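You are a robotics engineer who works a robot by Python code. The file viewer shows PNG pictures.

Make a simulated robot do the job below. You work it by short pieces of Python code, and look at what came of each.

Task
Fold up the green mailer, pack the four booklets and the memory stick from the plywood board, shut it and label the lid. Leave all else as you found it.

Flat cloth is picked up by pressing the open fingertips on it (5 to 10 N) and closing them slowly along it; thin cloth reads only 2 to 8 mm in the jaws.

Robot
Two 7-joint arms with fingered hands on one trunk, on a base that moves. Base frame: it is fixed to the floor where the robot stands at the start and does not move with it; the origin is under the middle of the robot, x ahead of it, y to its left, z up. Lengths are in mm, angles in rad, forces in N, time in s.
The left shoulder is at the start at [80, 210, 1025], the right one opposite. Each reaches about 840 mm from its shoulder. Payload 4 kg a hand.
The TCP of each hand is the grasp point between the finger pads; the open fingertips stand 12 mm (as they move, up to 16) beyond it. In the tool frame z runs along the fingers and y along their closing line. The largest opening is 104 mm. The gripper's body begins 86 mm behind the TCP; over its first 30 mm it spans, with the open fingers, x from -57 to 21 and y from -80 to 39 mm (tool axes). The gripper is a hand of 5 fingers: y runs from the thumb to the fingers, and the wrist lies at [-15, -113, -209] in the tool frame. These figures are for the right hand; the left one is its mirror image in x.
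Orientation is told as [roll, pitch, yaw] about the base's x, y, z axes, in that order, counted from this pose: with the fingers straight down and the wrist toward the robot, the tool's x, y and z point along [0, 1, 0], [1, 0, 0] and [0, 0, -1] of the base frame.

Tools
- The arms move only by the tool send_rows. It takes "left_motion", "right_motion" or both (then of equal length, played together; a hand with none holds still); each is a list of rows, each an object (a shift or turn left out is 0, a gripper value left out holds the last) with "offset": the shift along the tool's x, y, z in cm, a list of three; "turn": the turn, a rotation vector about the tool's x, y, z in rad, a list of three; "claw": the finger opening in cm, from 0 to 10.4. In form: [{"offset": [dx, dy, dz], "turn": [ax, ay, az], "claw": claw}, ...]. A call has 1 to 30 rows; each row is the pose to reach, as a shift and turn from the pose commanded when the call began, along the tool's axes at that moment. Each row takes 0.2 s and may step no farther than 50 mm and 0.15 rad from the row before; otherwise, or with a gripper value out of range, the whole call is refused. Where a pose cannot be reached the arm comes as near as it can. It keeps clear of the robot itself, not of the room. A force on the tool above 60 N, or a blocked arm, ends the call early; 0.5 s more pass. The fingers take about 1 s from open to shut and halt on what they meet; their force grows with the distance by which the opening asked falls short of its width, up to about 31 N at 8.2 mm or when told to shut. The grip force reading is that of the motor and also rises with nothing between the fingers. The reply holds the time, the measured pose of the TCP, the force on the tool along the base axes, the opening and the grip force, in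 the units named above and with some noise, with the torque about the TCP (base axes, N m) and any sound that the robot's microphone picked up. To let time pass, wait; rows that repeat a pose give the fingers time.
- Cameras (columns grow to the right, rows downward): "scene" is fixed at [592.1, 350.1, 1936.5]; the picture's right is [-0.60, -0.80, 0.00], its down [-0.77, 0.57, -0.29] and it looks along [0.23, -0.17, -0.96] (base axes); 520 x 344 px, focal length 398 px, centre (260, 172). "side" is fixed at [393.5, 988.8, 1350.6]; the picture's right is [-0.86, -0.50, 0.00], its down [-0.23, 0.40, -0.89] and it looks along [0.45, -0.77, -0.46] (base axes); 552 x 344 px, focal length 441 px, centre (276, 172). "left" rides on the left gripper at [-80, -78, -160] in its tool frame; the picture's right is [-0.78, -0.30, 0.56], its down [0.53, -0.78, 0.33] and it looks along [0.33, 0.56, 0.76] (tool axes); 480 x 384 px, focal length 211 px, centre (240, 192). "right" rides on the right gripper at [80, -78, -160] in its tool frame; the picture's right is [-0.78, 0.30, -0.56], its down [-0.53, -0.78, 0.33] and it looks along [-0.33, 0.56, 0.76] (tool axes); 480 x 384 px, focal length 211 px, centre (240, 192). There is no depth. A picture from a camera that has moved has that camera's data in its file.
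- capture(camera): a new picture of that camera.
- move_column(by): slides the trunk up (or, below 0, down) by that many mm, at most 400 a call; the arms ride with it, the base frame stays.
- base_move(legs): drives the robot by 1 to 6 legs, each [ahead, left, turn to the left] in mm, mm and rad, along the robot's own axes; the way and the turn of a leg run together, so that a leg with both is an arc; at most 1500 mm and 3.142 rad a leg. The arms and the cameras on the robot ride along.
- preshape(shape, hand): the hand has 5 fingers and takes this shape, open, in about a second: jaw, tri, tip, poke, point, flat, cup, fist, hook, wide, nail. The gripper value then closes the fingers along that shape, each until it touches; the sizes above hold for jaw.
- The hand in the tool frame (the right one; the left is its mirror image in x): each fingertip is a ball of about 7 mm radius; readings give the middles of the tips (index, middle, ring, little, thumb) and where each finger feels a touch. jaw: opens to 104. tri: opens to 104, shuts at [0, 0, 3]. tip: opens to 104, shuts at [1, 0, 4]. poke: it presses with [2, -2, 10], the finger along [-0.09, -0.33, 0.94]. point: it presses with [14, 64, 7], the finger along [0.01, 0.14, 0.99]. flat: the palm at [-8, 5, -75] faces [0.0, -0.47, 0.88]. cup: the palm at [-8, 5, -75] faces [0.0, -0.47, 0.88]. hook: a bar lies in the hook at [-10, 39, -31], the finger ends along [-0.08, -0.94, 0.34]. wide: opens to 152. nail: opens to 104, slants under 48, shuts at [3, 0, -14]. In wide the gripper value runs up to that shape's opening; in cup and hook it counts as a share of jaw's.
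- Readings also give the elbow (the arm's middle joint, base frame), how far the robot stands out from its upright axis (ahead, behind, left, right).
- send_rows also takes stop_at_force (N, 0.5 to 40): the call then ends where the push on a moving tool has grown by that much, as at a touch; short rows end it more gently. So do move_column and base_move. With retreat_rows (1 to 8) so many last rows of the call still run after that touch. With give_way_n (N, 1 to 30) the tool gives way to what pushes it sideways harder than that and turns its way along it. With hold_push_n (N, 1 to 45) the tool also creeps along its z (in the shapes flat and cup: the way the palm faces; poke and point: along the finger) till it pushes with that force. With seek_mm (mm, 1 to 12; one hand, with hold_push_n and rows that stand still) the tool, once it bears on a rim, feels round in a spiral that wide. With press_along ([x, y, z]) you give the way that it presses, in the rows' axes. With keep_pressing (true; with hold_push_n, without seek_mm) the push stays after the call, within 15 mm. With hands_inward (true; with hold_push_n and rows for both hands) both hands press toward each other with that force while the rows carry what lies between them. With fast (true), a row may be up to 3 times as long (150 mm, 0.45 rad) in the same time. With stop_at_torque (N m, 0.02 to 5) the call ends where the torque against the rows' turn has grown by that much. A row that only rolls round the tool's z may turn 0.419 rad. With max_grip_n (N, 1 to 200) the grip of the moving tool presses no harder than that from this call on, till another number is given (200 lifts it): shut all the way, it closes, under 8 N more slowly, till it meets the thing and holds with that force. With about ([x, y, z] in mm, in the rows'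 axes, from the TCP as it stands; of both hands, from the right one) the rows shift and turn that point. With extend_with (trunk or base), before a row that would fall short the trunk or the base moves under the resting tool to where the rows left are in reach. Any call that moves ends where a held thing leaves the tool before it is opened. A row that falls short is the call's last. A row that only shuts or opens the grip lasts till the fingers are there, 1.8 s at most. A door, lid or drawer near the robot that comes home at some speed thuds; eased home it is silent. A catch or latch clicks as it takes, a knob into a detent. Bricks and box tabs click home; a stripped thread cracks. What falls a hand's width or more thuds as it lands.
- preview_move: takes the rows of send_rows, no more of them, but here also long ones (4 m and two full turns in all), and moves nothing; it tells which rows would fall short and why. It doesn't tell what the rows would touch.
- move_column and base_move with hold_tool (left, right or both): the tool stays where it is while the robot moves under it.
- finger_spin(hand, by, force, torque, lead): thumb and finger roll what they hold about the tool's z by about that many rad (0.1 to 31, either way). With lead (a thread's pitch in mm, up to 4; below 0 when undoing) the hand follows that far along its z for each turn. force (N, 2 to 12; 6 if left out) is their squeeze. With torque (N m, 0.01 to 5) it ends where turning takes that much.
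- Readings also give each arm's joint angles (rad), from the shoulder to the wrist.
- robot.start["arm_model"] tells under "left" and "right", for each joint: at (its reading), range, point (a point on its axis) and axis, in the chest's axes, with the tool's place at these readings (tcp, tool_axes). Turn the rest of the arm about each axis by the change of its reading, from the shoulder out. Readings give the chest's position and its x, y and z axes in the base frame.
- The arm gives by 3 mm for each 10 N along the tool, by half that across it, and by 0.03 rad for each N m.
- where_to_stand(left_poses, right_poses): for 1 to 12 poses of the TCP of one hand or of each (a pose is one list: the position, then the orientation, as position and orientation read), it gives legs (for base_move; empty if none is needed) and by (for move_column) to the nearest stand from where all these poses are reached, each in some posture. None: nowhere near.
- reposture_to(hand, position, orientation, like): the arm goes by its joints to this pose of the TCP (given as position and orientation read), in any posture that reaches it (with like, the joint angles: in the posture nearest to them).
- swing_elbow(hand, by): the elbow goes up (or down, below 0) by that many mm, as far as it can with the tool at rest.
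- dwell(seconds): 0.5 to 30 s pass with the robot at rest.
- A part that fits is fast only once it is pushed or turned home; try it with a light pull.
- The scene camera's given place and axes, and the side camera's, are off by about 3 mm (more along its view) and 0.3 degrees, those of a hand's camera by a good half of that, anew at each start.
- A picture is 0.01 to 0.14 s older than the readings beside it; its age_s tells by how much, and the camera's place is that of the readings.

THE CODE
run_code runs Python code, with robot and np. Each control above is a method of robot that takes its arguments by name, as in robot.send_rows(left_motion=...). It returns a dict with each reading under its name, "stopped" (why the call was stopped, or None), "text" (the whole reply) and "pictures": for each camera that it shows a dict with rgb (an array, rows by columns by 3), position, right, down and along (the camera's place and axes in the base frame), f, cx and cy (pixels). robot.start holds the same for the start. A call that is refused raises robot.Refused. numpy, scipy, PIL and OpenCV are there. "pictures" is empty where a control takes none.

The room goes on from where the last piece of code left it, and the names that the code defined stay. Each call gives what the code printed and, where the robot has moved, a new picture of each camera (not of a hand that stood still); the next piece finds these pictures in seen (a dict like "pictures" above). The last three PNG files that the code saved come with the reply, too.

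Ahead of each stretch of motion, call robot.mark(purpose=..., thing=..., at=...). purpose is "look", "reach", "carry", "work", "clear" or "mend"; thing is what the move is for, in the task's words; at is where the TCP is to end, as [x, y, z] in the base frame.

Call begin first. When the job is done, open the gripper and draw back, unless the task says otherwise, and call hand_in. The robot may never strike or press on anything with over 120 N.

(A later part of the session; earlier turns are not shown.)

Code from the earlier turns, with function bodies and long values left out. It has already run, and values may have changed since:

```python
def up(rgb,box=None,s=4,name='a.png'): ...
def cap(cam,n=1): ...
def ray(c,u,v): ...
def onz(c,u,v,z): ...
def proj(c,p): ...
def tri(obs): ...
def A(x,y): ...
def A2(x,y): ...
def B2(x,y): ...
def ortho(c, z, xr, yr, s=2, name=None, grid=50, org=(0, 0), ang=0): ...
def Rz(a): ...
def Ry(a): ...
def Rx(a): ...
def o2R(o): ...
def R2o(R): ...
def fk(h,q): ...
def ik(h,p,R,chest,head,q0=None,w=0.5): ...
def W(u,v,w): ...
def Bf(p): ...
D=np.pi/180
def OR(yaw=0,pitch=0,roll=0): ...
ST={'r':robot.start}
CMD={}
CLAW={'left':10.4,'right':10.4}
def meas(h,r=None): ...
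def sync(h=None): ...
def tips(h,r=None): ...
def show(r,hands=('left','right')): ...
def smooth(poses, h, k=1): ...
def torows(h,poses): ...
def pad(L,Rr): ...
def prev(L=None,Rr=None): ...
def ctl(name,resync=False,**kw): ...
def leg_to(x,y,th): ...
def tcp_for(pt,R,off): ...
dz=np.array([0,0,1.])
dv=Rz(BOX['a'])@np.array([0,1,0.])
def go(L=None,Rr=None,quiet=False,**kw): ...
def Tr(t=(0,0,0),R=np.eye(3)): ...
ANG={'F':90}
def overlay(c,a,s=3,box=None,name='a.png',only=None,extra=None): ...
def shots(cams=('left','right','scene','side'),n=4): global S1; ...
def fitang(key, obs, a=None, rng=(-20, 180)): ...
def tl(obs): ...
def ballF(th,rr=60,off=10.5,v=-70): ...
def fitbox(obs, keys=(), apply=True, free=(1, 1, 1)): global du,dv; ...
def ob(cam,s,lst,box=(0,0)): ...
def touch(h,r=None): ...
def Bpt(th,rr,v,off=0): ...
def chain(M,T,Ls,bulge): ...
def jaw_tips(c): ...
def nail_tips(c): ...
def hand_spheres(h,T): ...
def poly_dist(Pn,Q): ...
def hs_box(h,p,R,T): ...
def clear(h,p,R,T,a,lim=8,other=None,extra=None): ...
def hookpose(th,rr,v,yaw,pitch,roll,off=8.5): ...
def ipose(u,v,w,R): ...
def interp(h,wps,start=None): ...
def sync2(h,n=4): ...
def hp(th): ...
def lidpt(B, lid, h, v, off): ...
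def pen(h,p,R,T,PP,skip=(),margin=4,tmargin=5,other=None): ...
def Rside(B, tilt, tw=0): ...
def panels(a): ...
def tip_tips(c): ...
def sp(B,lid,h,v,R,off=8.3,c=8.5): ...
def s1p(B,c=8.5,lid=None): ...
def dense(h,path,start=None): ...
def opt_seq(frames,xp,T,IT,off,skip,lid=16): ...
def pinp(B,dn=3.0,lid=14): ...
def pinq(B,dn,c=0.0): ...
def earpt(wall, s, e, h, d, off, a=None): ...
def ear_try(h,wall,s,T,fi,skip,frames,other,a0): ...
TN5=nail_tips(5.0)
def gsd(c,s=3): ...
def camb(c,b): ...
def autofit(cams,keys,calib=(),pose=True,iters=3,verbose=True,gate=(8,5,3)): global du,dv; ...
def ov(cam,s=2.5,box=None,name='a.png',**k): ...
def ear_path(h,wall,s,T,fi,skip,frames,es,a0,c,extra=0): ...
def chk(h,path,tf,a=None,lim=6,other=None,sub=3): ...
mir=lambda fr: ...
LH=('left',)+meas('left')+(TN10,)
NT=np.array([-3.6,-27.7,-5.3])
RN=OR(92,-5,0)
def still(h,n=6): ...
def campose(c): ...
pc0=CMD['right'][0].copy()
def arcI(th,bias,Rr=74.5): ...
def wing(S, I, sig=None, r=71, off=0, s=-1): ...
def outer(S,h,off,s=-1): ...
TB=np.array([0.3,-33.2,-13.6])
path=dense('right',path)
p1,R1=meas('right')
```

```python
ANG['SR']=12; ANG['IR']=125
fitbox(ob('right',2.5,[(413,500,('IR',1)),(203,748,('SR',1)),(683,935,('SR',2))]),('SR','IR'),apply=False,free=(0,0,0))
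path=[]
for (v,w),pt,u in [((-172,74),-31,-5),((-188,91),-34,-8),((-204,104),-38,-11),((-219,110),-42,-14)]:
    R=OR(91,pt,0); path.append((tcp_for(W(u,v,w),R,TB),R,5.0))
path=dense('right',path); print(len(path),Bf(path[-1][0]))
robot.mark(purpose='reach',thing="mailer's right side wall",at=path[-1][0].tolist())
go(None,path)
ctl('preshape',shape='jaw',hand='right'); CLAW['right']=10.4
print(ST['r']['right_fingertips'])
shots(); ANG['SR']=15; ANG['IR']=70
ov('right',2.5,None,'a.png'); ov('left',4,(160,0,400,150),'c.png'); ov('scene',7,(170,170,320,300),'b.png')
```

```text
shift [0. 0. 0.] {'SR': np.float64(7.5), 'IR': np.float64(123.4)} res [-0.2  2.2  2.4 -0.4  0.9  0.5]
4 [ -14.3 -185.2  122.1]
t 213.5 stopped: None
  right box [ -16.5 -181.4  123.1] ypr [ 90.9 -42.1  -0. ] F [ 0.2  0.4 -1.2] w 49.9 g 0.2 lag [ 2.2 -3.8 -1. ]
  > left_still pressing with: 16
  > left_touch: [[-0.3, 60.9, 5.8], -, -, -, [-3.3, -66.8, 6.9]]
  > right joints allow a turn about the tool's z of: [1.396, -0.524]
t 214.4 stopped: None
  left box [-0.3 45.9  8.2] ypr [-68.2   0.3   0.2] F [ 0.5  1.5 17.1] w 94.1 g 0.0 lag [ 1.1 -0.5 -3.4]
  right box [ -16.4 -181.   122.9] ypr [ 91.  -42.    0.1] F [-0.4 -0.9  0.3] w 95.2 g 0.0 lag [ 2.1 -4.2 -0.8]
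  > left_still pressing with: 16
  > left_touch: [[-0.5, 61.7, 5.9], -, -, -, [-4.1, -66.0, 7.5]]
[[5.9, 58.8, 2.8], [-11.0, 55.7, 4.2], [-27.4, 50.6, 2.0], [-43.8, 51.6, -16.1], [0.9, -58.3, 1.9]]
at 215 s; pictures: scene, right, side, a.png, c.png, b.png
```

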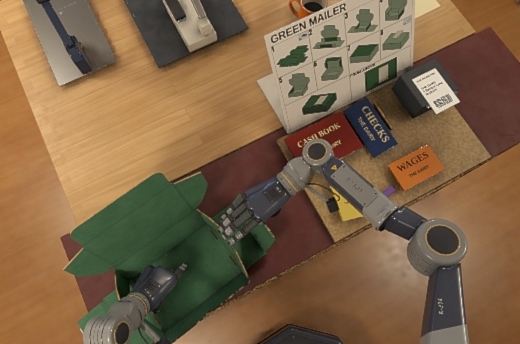

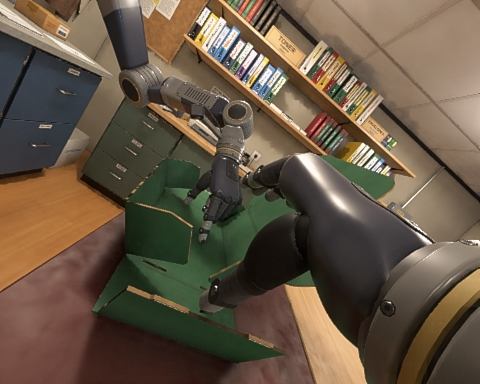

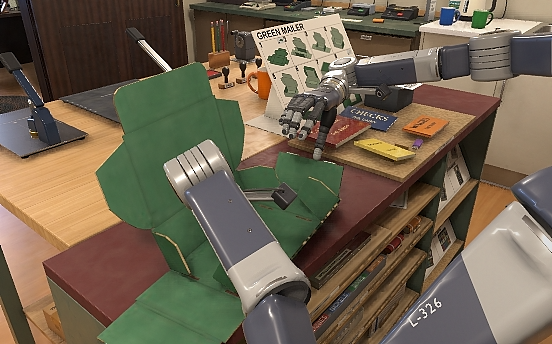

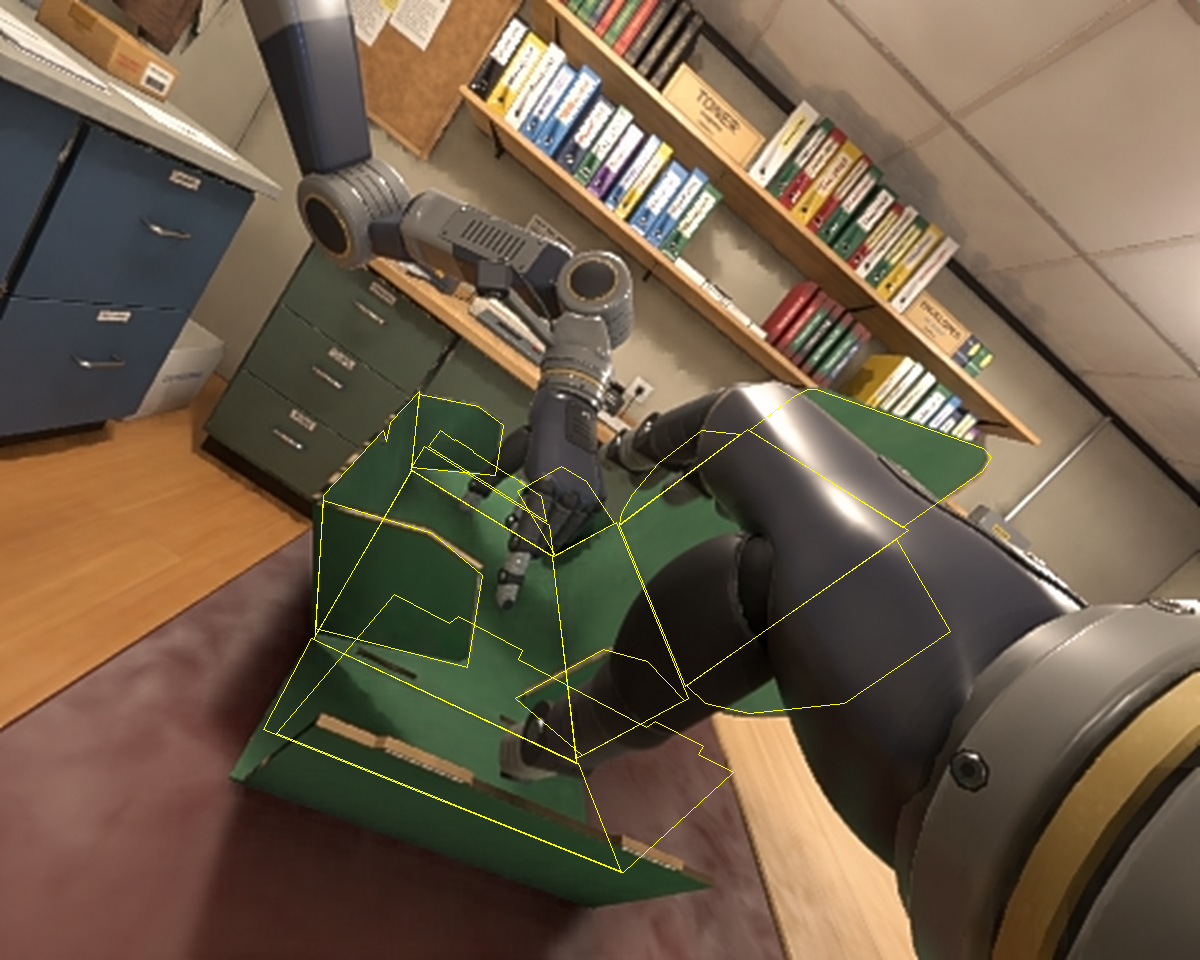

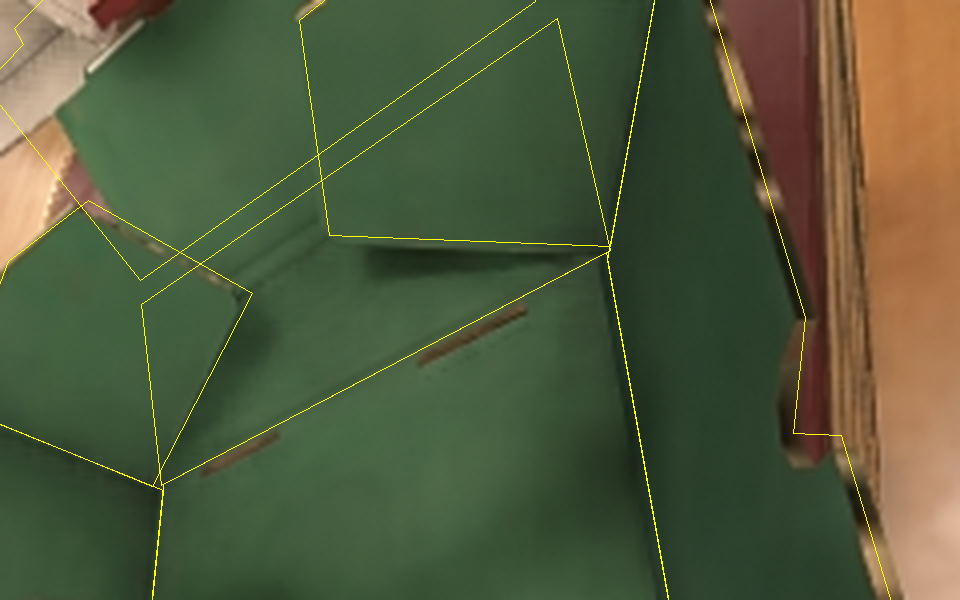

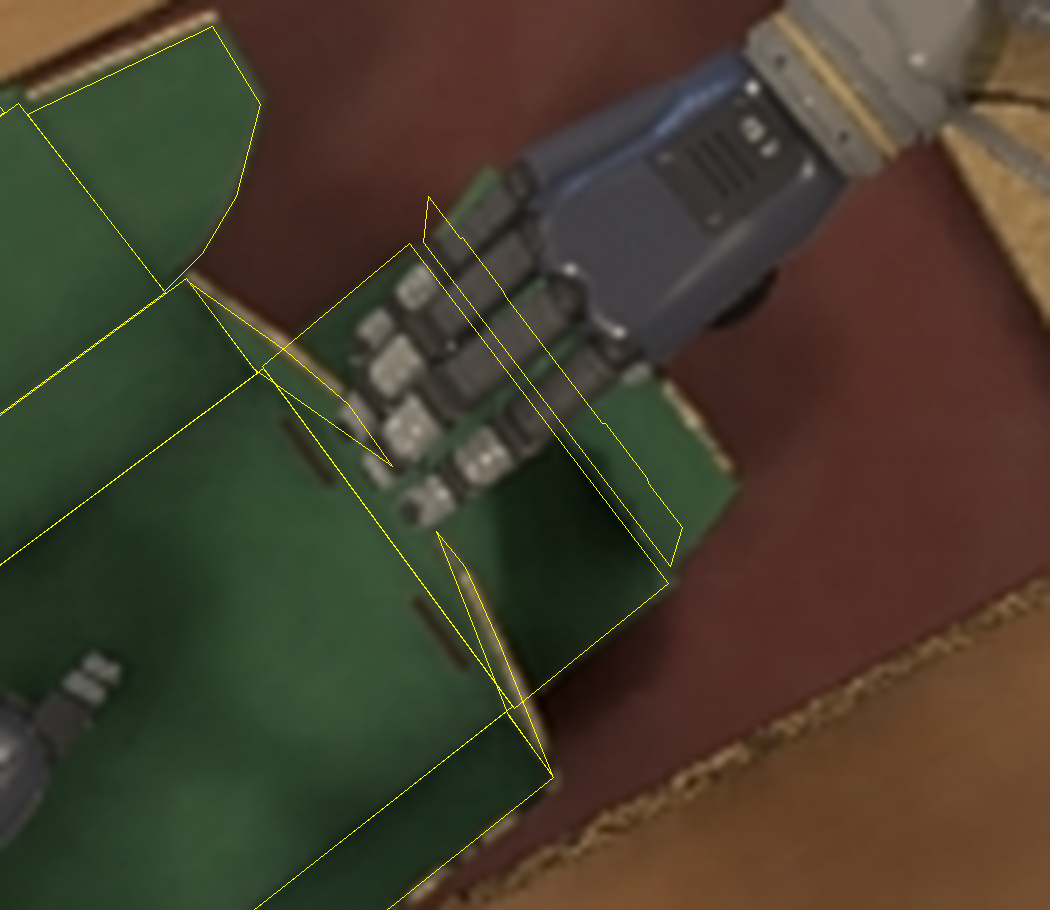

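```python
fitbox(ob('right',2.5,[(315,720,('IR',1)),(710,885,('IR',10)),(232,775,('SR',1)),(595,905,('SR',2))]),('SR','IR'),apply=False,free=(0,1,0))
ANG['SR']=0; ANG['IR']=61
def pinchpose(S,I,r,dl,u=-14,yaw=90):
    R=OR(yaw,S+I-90+dl,0); q=wing(S,I,None,r); return tcp_for(W(u,*q),R,(0,-0.6,3.5)),R
pp,Rp=pinchpose(0,61,42,0); print(Bf(pp))
app=interp('right',[(W(-15,-208,112),OR(90,-39,0),8.5,1),(W(-15,-230,88),OR(90,-35,0),6.2,1),(W(-14,-232,64),OR(90,-31,0),4.2,1),(W(-14,-226,50),Rp,3,1),(pp,Rp,2,1)])
print(chk('right',app,jaw_tips,ANG,8,LH))
lift=[]
for S,I,dl in [(8,61,0),(18,59,-1),(29,55,-2),(40,51,-3),(51,47,-4),(62,43,-5),(73,39,-6),(83,36,-7),(91,34,-8),(97,33,-9)]:
    p,R=pinchpose(S,I,42,dl); lift.append((p,R,0)); print(S,I,Bf(p),clear('right',p,R,jaw_tips(0.24),dict(ANG,SR=S,IR=I),6,LH))
prev(None,app+dense('right',lift,app[-1][:2]));
```

```text
shift [ 0.   0.4 -0. ] {'SR': np.float64(-0.8), 'IR': np.float64(67.4)} res [ 1.1  0.6 -0.1 -0.  -0.2 -0.4 -0.4  0.3]
[ -14.  -224.1   44.6]
{'th3/IR': (5, 1)}
8 61 [ -14.  -217.1   58.2] {'th3/IR': -1, 'mid3/IR': 1, 'idx3/IR': 1, 'ring3/IR': 2, 'lit3/IR': 3, 'idx2/IR': 5}
18 59 [ -14.  -207.5   73.3] {'th3/IR': -1, 'mid3/IR': 1, 'idx3/IR': 1, 'ring3/IR': 2, 'lit3/IR': 3, 'idx2/IR': 5}
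29 55 [ -14.  -195.6   87.8] {'th3/IR': -1, 'mid3/IR': 1, 'ring3/IR': 1, 'idx3/IR': 1, 'lit3/IR': 3, 'idx2/IR': 5}
40 51 [ -14.  -181.2  100.2] {'th3/IR': -1, 'mid3/IR': 1, 'ring3/IR': 1, 'idx3/IR': 1, 'lit3/IR': 3, 'idx2/IR': 4}
51 47 [ -14.  -164.6  110. ] {'th3/IR': -1, 'mid3/IR': 1, 'ring3/IR': 1, 'idx3/IR': 1, 'lit3/IR': 2, 'idx2/IR': 4}
62 43 [ -14.  -146.4  116.9] {'th3/IR': -1, 'mid3/IR': 1, 'ring3/IR': 1, 'idx3/IR': 1, 'lit3/IR': 2, 'idx2/IR': 4}
73 39 [ -14.  -127.1  120.6] {'th3/IR': -1, 'mid3/IR': 1, 'ring3/IR': 1, 'idx3/IR': 1, 'lit3/IR': 2, 'idx2/IR': 3}
83 36 [ -14.  -108.5  120.8] {'th3/IR': -1, 'mid3/IR': 1, 'ring3/IR': 1, 'lit3/IR': 1, 'idx3/IR': 1, 'idx2/IR': 3}
91 34 [-14.  -93.5 118.6] {'th3/IR': -1, 'mid3/IR': 1, 'ring3/IR': 1, 'lit3/IR': 1, 'idx3/IR': 1, 'idx2/IR': 3, 'mid2/IR': 6}
97 33 [-14.  -82.1 115.5] {'th3/IR': -1, 'mid3/IR': 1, 'ring3/IR': 1, 'lit3/IR': 1, 'idx3/IR': 1, 'idx2/IR': 2, 'mid2/IR': 6}
every row is in reach
right fingertips at the last pose, as now bent (base frame): [[724.0, 438.0, 965.0], [741.0, 440.0, 963.0], [757.0, 442.0, 967.0], [773.0, 447.0, 985.0], [731.0, 339.0, 1026.0]]
at 218 s; pictures: scene, side
```

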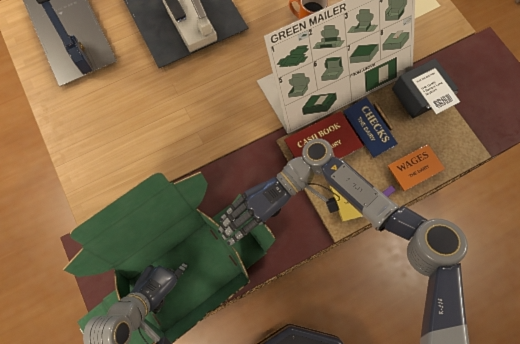

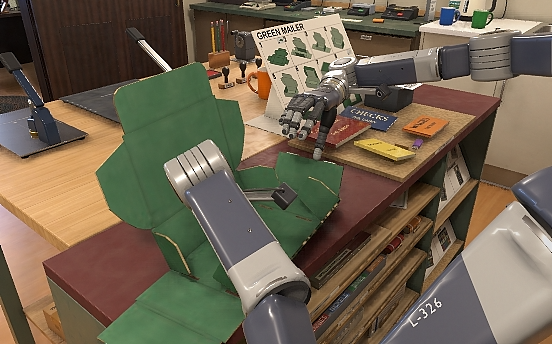

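```python
ANG['IR']=67
pp,Rp=pinchpose(0,67,45,0); print(Bf(pp))
app=interp('right',[(W(-15,-204,112),OR(90,-38,0),8.5,1),(W(-15,-224,90),OR(90,-32,0),6.2,1),(W(-14,-227,68),OR(90,-27,0),4.2,1),(W(-14,-223,55),Rp,3,1),(pp,Rp,1.8,1)])
print(chk('right',app,jaw_tips,ANG,8,LH))
robot.mark(purpose='reach',thing="mailer's right side wall",at=pp.tolist())
go(None,app)
go(None,[(pp,Rp,0.0)],max_grip_n=4)
shots(('right',)); ov('right',2.5,None,'a.png')
print(ST['r']['right_fingertips'])
```

```text
[ -14.  -220.8   49.7]
{'th3/IR': (4, 0)}
t 219.0 stopped: None
  right box [ -14.7 -219.1   49.9] ypr [ 90.  -23.1  -0.1] F [ 0.4 -0.1 -0.3] w 26.2 g 4.8 lag [ 0.7 -1.8 -0.2]
  > left_still pressing with: 16
  > left_touch: [[-0.3, 60.8, 5.8], -, -, -, [-4.1, -66.3, 6.7]]
  > right joints allow a turn about the tool's z of: [1.222, -0.698]
t 220.3 stopped: None
  right box [ -14.8 -219.3   50. ] ypr [ 90.1 -23.    0.1] F [ 0.4 -0.5  0. ] w 0.0 g 3.6 lag [ 0.8 -1.6 -0.3]
  > left_mean force: [-0.1, 2.06, 16.56]
  > left_still pressing with: 16
  > left_touch: [[0.8, 60.9, 5.4], -, -, -, [-4.5, -66.1, 7.8]]
  > right_mean force: [0.0, -0.25, 0.3]
  > right_touch: [[6.0, 0.5, 4.2], [-10.8, -0.6, 4.8], [-28.8, -0.2, 0.6], [-42.5, -1.5, -11.1], [-0.3, -3.3, 2.8]]
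  > right joints allow a turn about the tool's z of: [1.222, -0.698]
[[6.8, 5.3, 4.1], [-11.1, 5.5, 3.6], [-28.4, 5.5, -0.5], [-42.1, 4.9, -12.8], [0.1, -8.5, 2.9]]
at 221 s; pictures: scene, right, side, a.png
```

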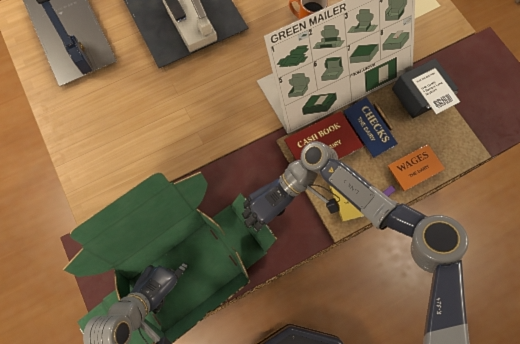

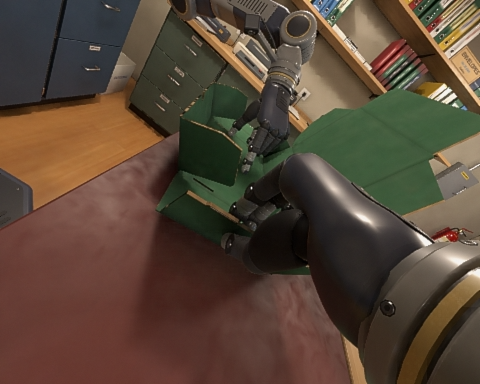

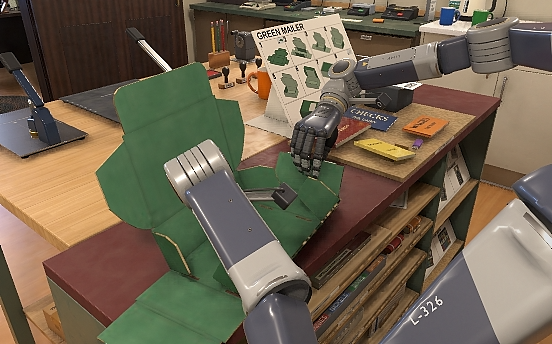

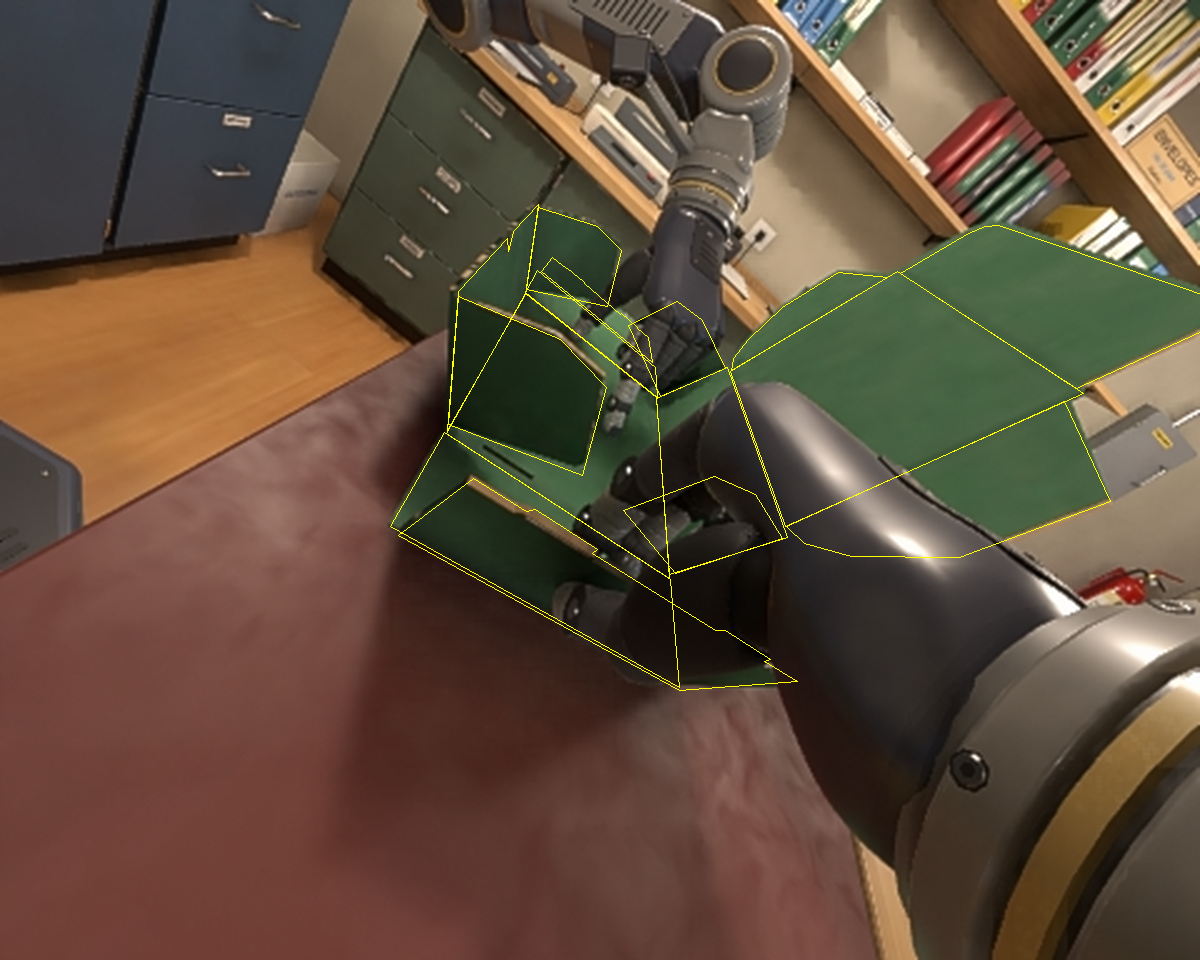

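```python
lift=[]
for S,I,dl in [(7,66,0),(16,63,0),(26,60,0),(37,56,-1),(48,52,-1),(59,48,-2),(70,44,-2),(80,41,-3),(88,38,-3),(94,36,-4),(96,36,-4)]:
    p,R=pinchpose(S,I,45,dl); lift.append((p,R,0))
lift=dense('right',lift); print(len(lift),clear('right',p,R,jaw_tips(0.2),dict(ANG,SR=96,IR=36),0,LH))
robot.mark(purpose='work',thing="mailer's right side wall",at=lift[-1][0].tolist())
go(None,lift)
shots(); ANG['SR']=96; ANG['IR']=36; ANG['eFR']=ANG['eBR']=100
ov('right',2.5,None,'a.png'); ov('left',2.5,None,'c.png'); ov('side',5,(180,70,400,260),'b.png')
```

```text
11 {'th3/IR': -1}
t 223.2 stopped: None
  right box [-14.  -78.8 119.5] ypr [89.7 38.3  0.1] F [-0.4 -3.7 -3.3] w 0.3 g 4.0 lag [-0.  -1.1 -2.9]
  > left_still pressing with: 16
  > left_touch: [[-0.1, 61.7, 5.9], -, -, -, [-4.2, -64.7, 7.2]]
  > right_touch: [[6.5, -0.9, 4.4], -, [-27.4, -1.4, 0.5], [-43.7, -0.6, -12.0], [-0.3, -3.9, 2.5]]
  > right joints allow a turn about the tool's z of: [0.349, -0.524]
at 224 s; pictures: scene, right, side, a.png, c.png, b.png
```

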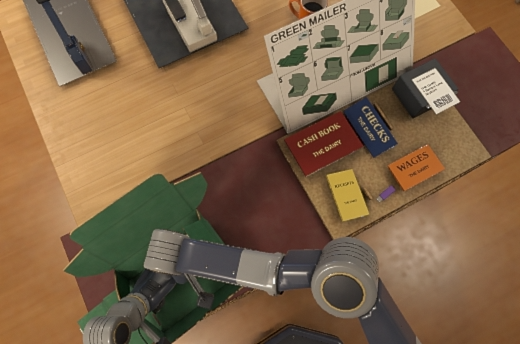

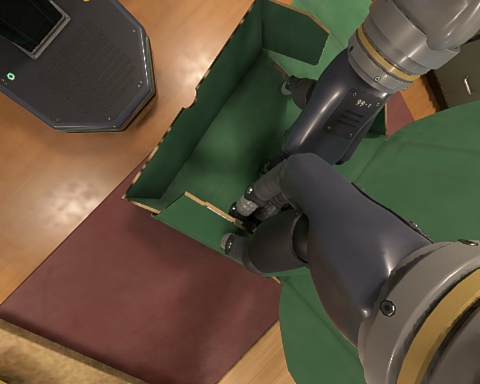

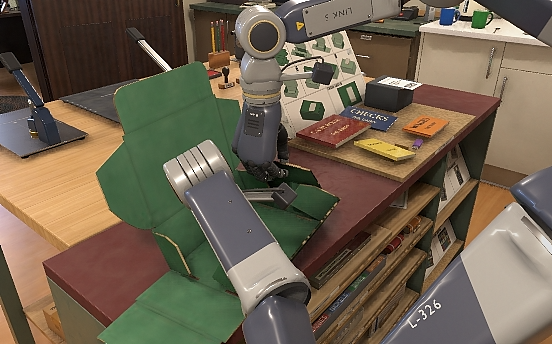

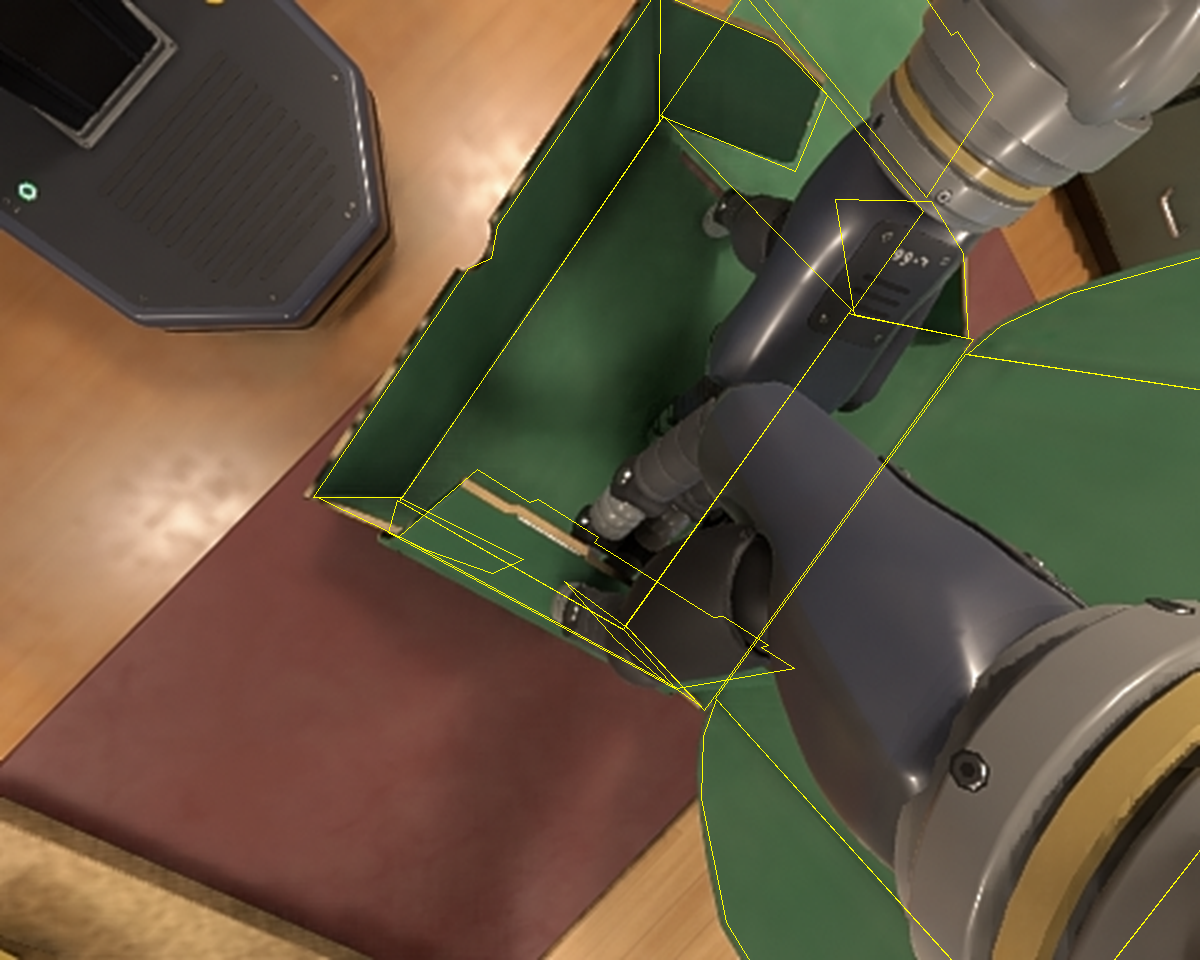

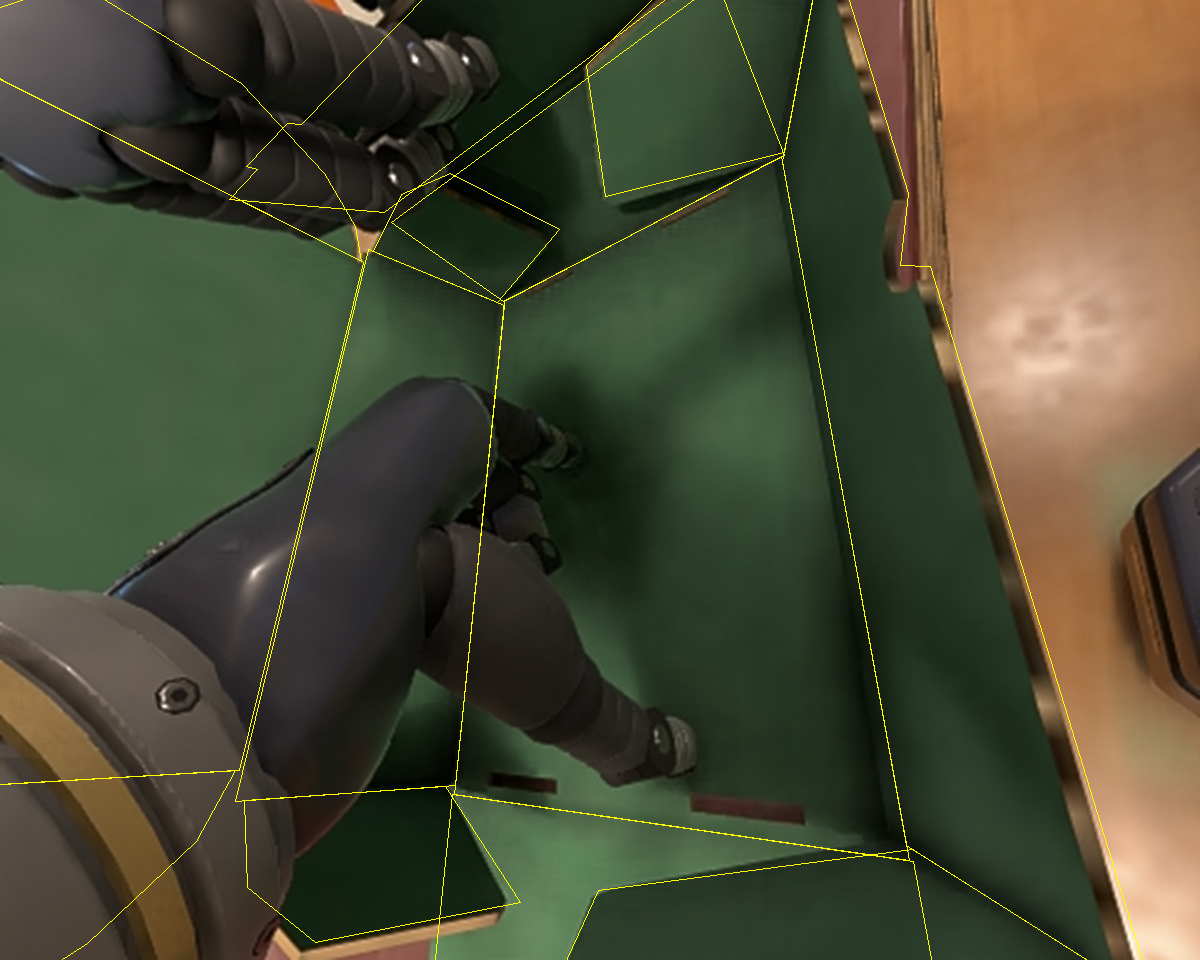

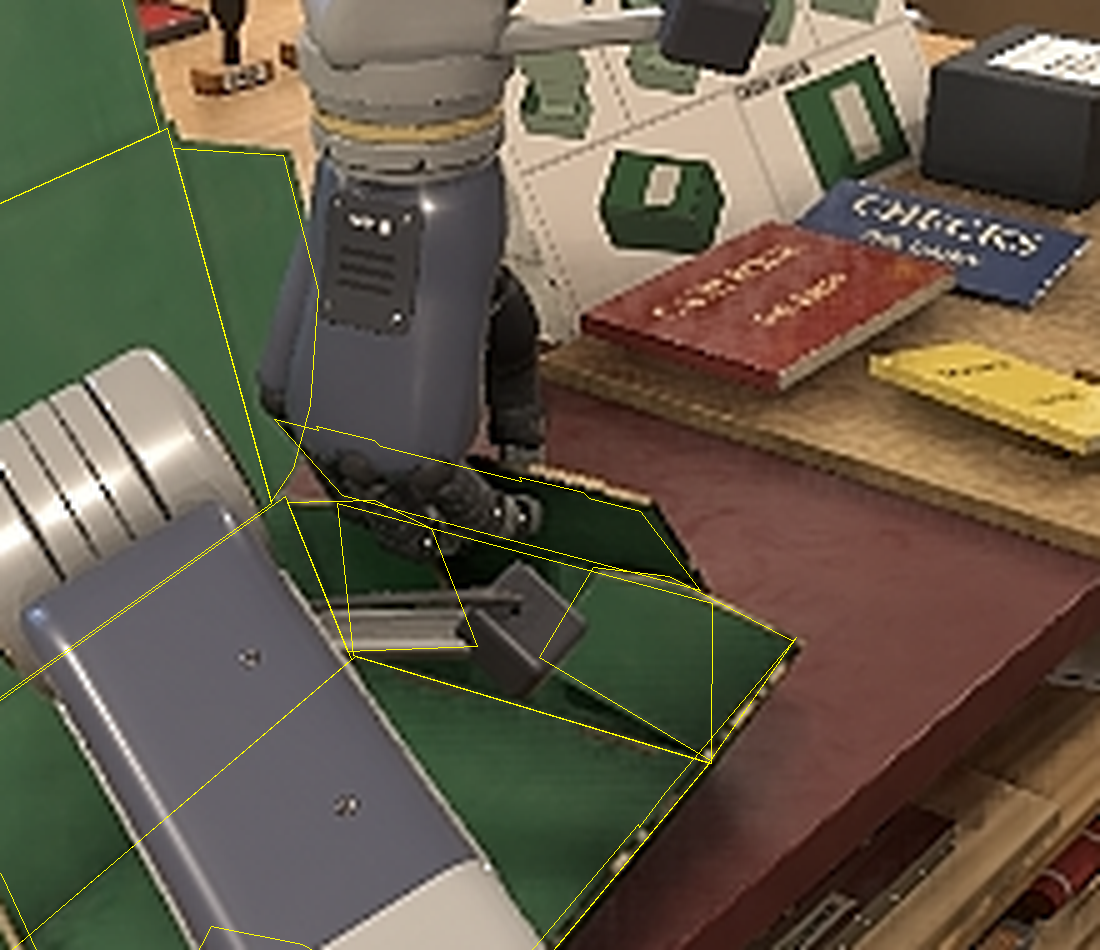

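```python
aN=dict(ANG,SR=50,IR=66,eFR=77,eBR=76)
wr=[(W(-14,-86,119),OR(90,33,0),1.2,1),(W(-14,-100,122),OR(90,25,0),2.4,1),(W(-14,-114,122),OR(90,17,0),3.8,1),(W(-14,-126,118),OR(90,9,0),5.2,1),(W(-14,-135,112),OR(90,1,0),6.8,1),(W(-14,-140,105),OR(90,-7,0),8.4,1),(W(-14,-142,98),OR(90,-15,0),9.8,1),(W(-14,-142,93),OR(90,-23,0),10.4,1),(W(-14,-141,89),OR(90,-31,0),10.4,1),(W(-14,-140,88),OR(90,-39,0),10.4,1),(W(-14,-141,88),OR(90,-44,0),10.4,1)]
R_=interp('right',wr); print(len(R_))
for p,R,c in R_: T=jaw_tips(c); print(Bf(p+R@T[4])[1:],Bf(p+R@T[0])[1:],clear('right',p,R,T,aN,6,LH))
print(outer(50,70,9.4))
pL,RL=CMD['left']
wl=[(W(0,47,25),OR(-66,0,0),10.4,1),(W(-1,48,52),OR(-59,-1,0),10.4,1),(W(-3,52,80),OR(-51,-2,0),10.4,1),(W(-6,58,102),OR(-43,-3,0),10.4,1),(W(-10,66,116),OR(-35,-4,0),10.4,1),(W(-25,96,122),OR(25,-8,0),10.4,8)]
L_=interp('left',wl); print(len(L_),chk('left',L_,nail_tips,aN,10))
L2=[(pL,RL,10.4)]*6+L_
prev(L2,R_);
```

```text
11
[-99.2 124.1] [-77.3 108.7] {}
[-119.   127.8] [-84.5 110.6] {}
[-140.1  127.2] [-90.4 111. ] {'th3/IR': -9}
[-159.3  120.7] [-94.2 109.4] {'th3/IR': 5}
[-176.2  110.4] [-94.4 107.9] {}
[-188.3   96.9] [-91.4 107.8] {}
[-195.3   81.6] [-87.6 109.4] {}
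[-195.3   68.2] [-87.  113.1] {}
[-190.3   57.1] [-89.3 116.6] {}
[-184.4   49.5] [-92.6 122.5] {}
[-181.8   45.8] [-96.8 126.5] {}
[-175.2   48.8]
13 {'idx3/base': (-1, 0), 'th3/base': (-1, 0), 'th3/table': (1, 0), 'idx3/table': (2, 0)}
every row is in reach
left fingertips at the last pose, as now bent (base frame): [[771.0, 594.0, 1007.0], [703.0, 571.0, 1045.0], [692.0, 584.0, 1054.0], [685.0, 594.0, 1059.0], [664.0, 542.0, 991.0]]
right fingertips at the last pose, as now bent (base frame): [[725.0, 339.0, 971.0], [742.0, 339.0, 971.0], [758.0, 337.0, 973.0], [774.0, 328.0, 982.0], [731.0, 327.0, 961.0]]
at 226 s; pictures: scene, side
```

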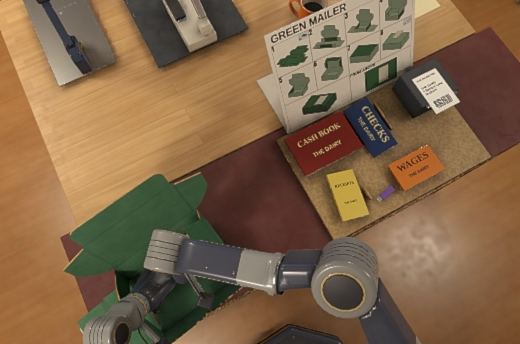

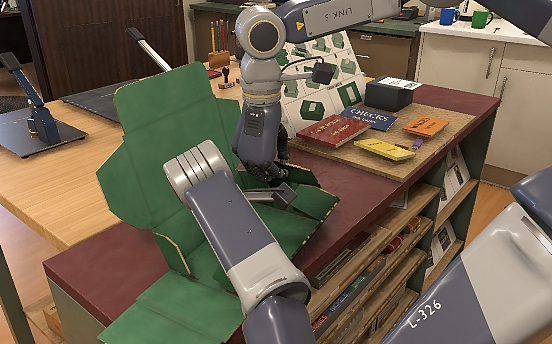

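```python
wr=[(W(-14,-87,116),OR(90,33,0),1.2,1),(W(-14,-100,114),OR(90,25,0),2.4,1),(W(-14,-113,110),OR(90,17,0),3.8,1),(W(-14,-127,104),OR(90,9,0),5.2,1),(W(-14,-137,98),OR(90,1,0),6.8,1),(W(-14,-143,93),OR(90,-7,0),8.4,1),(W(-14,-145,90),OR(90,-15,0),9.8,1),(W(-14,-144,88),OR(90,-23,0),10.4,1),(W(-14,-143,87),OR(90,-31,0),10.4,1),(W(-14,-142,87),OR(90,-39,0),10.4,1),(W(-14,-142,87),OR(90,-44,0),10.4,1)]
R_=interp('right',wr)
for p,R,c in R_: T=jaw_tips(c); print(Bf(p+R@T[4])[1:],Bf(p+R@T[0])[1:],clear('right',p,R,T,aN,6,LH))
robot.mark(purpose='reach',thing="mailer's right outer wall and its front and back walls",at=R_[-1][0].tolist())
go(L2,R_,max_grip_n=25)
ctl('preshape',shape='wide',hand='left'); CLAW['left']=15.2
print(ST['r']['left_fingertips'],ST['r']['right_fingertips'])
shots(); ANG.update(aN)
autofit(('scene','side','left','right'),('F','B','lid','eFL','eBL','SR','IR'),(),1)
ov('right',2.5,None,'a.png'); ov('left',2.5,None,'c.png'); ov('scene',5,(50,170,300,344),'b.png')
```

```text
[-100.2  121.1] [-78.3 105.7] {}
[-119.   119.8] [-84.5 102.6] {}
[-139.1  115.2] [-89.4  99. ] {'th3/IR': -8, 'th2/IR': 0}
[-160.3  106.7] [-95.2  95.4] {'th3/IR': -1}
[-178.2   96.4] [-96.4  93.9] {}
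[-191.3   84.9] [-94.4  95.8] {}
[-198.3   73.6] [-90.6 101.4] {}
[-197.3   63.2] [-89.  108.1] {}
[-192.3   55.1] [-91.3 114.6] {}
[-186.4   48.5] [-94.6 121.5] {}
[-182.8   44.8] [-97.8 125.5] {}
t 231.3 stopped: None
  left box [-26.4  96.5 119.6] ypr [25.1 -8.  -0.1] F [ 1.  -0.1 -0.3] w 99.3 g 0.1 lag [ 1.4 -0.5  2.4]
  right box [ -15.5 -140.6   87.7] ypr [ 89.7 -43.9   0.1] F [-0.2  0.  -0.3] w 97.7 g 0.0 lag [ 1.5 -1.4 -0.7]
  > left joints allow a turn about the tool's z of: [4.363, 0.0]
  > right joints allow a turn about the tool's z of: [1.571, -0.698]
t 232.3 stopped: None
  left box [-26.3  96.6 119.4] ypr [25.1 -8.  -0.1] F [ 0.4 -0.1 -0.4] w 150.9 g 0.0 lag [ 1.3 -0.6  2.6]
  right box [ -15.2 -140.6   87.6] ypr [ 89.5 -43.8   0.2] F [0.  0.6 0. ] w 97.7 g 0.1 lag [ 1.2 -1.4 -0.6]
[[-6.7, 81.6, -13.4], [10.7, 81.1, -12.3], [27.7, 75.3, -12.4], [45.5, 69.9, -29.3], [-0.9, -83.3, -13.4]] [[5.8, 54.9, 4.0], [-11.3, 58.9, 3.8], [-27.7, 59.9, 0.8], [-43.3, 58.3, -18.9], [-0.5, -59.7, 1.7]]
[744.1 471.3 881. ] 0.0175 {'F': 65.2, 'B': 66.9, 'lid': 8.9, 'eFL': 89.2, 'eBL': 73.3, 'SR': 49.7, 'IR': 75.0} {'scene': 168, 'side': 176, 'left': 58, 'right': 127} med 0.64 {}
at 233 s; pictures: scene, right, left, side, a.png, c.png, b.png
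```

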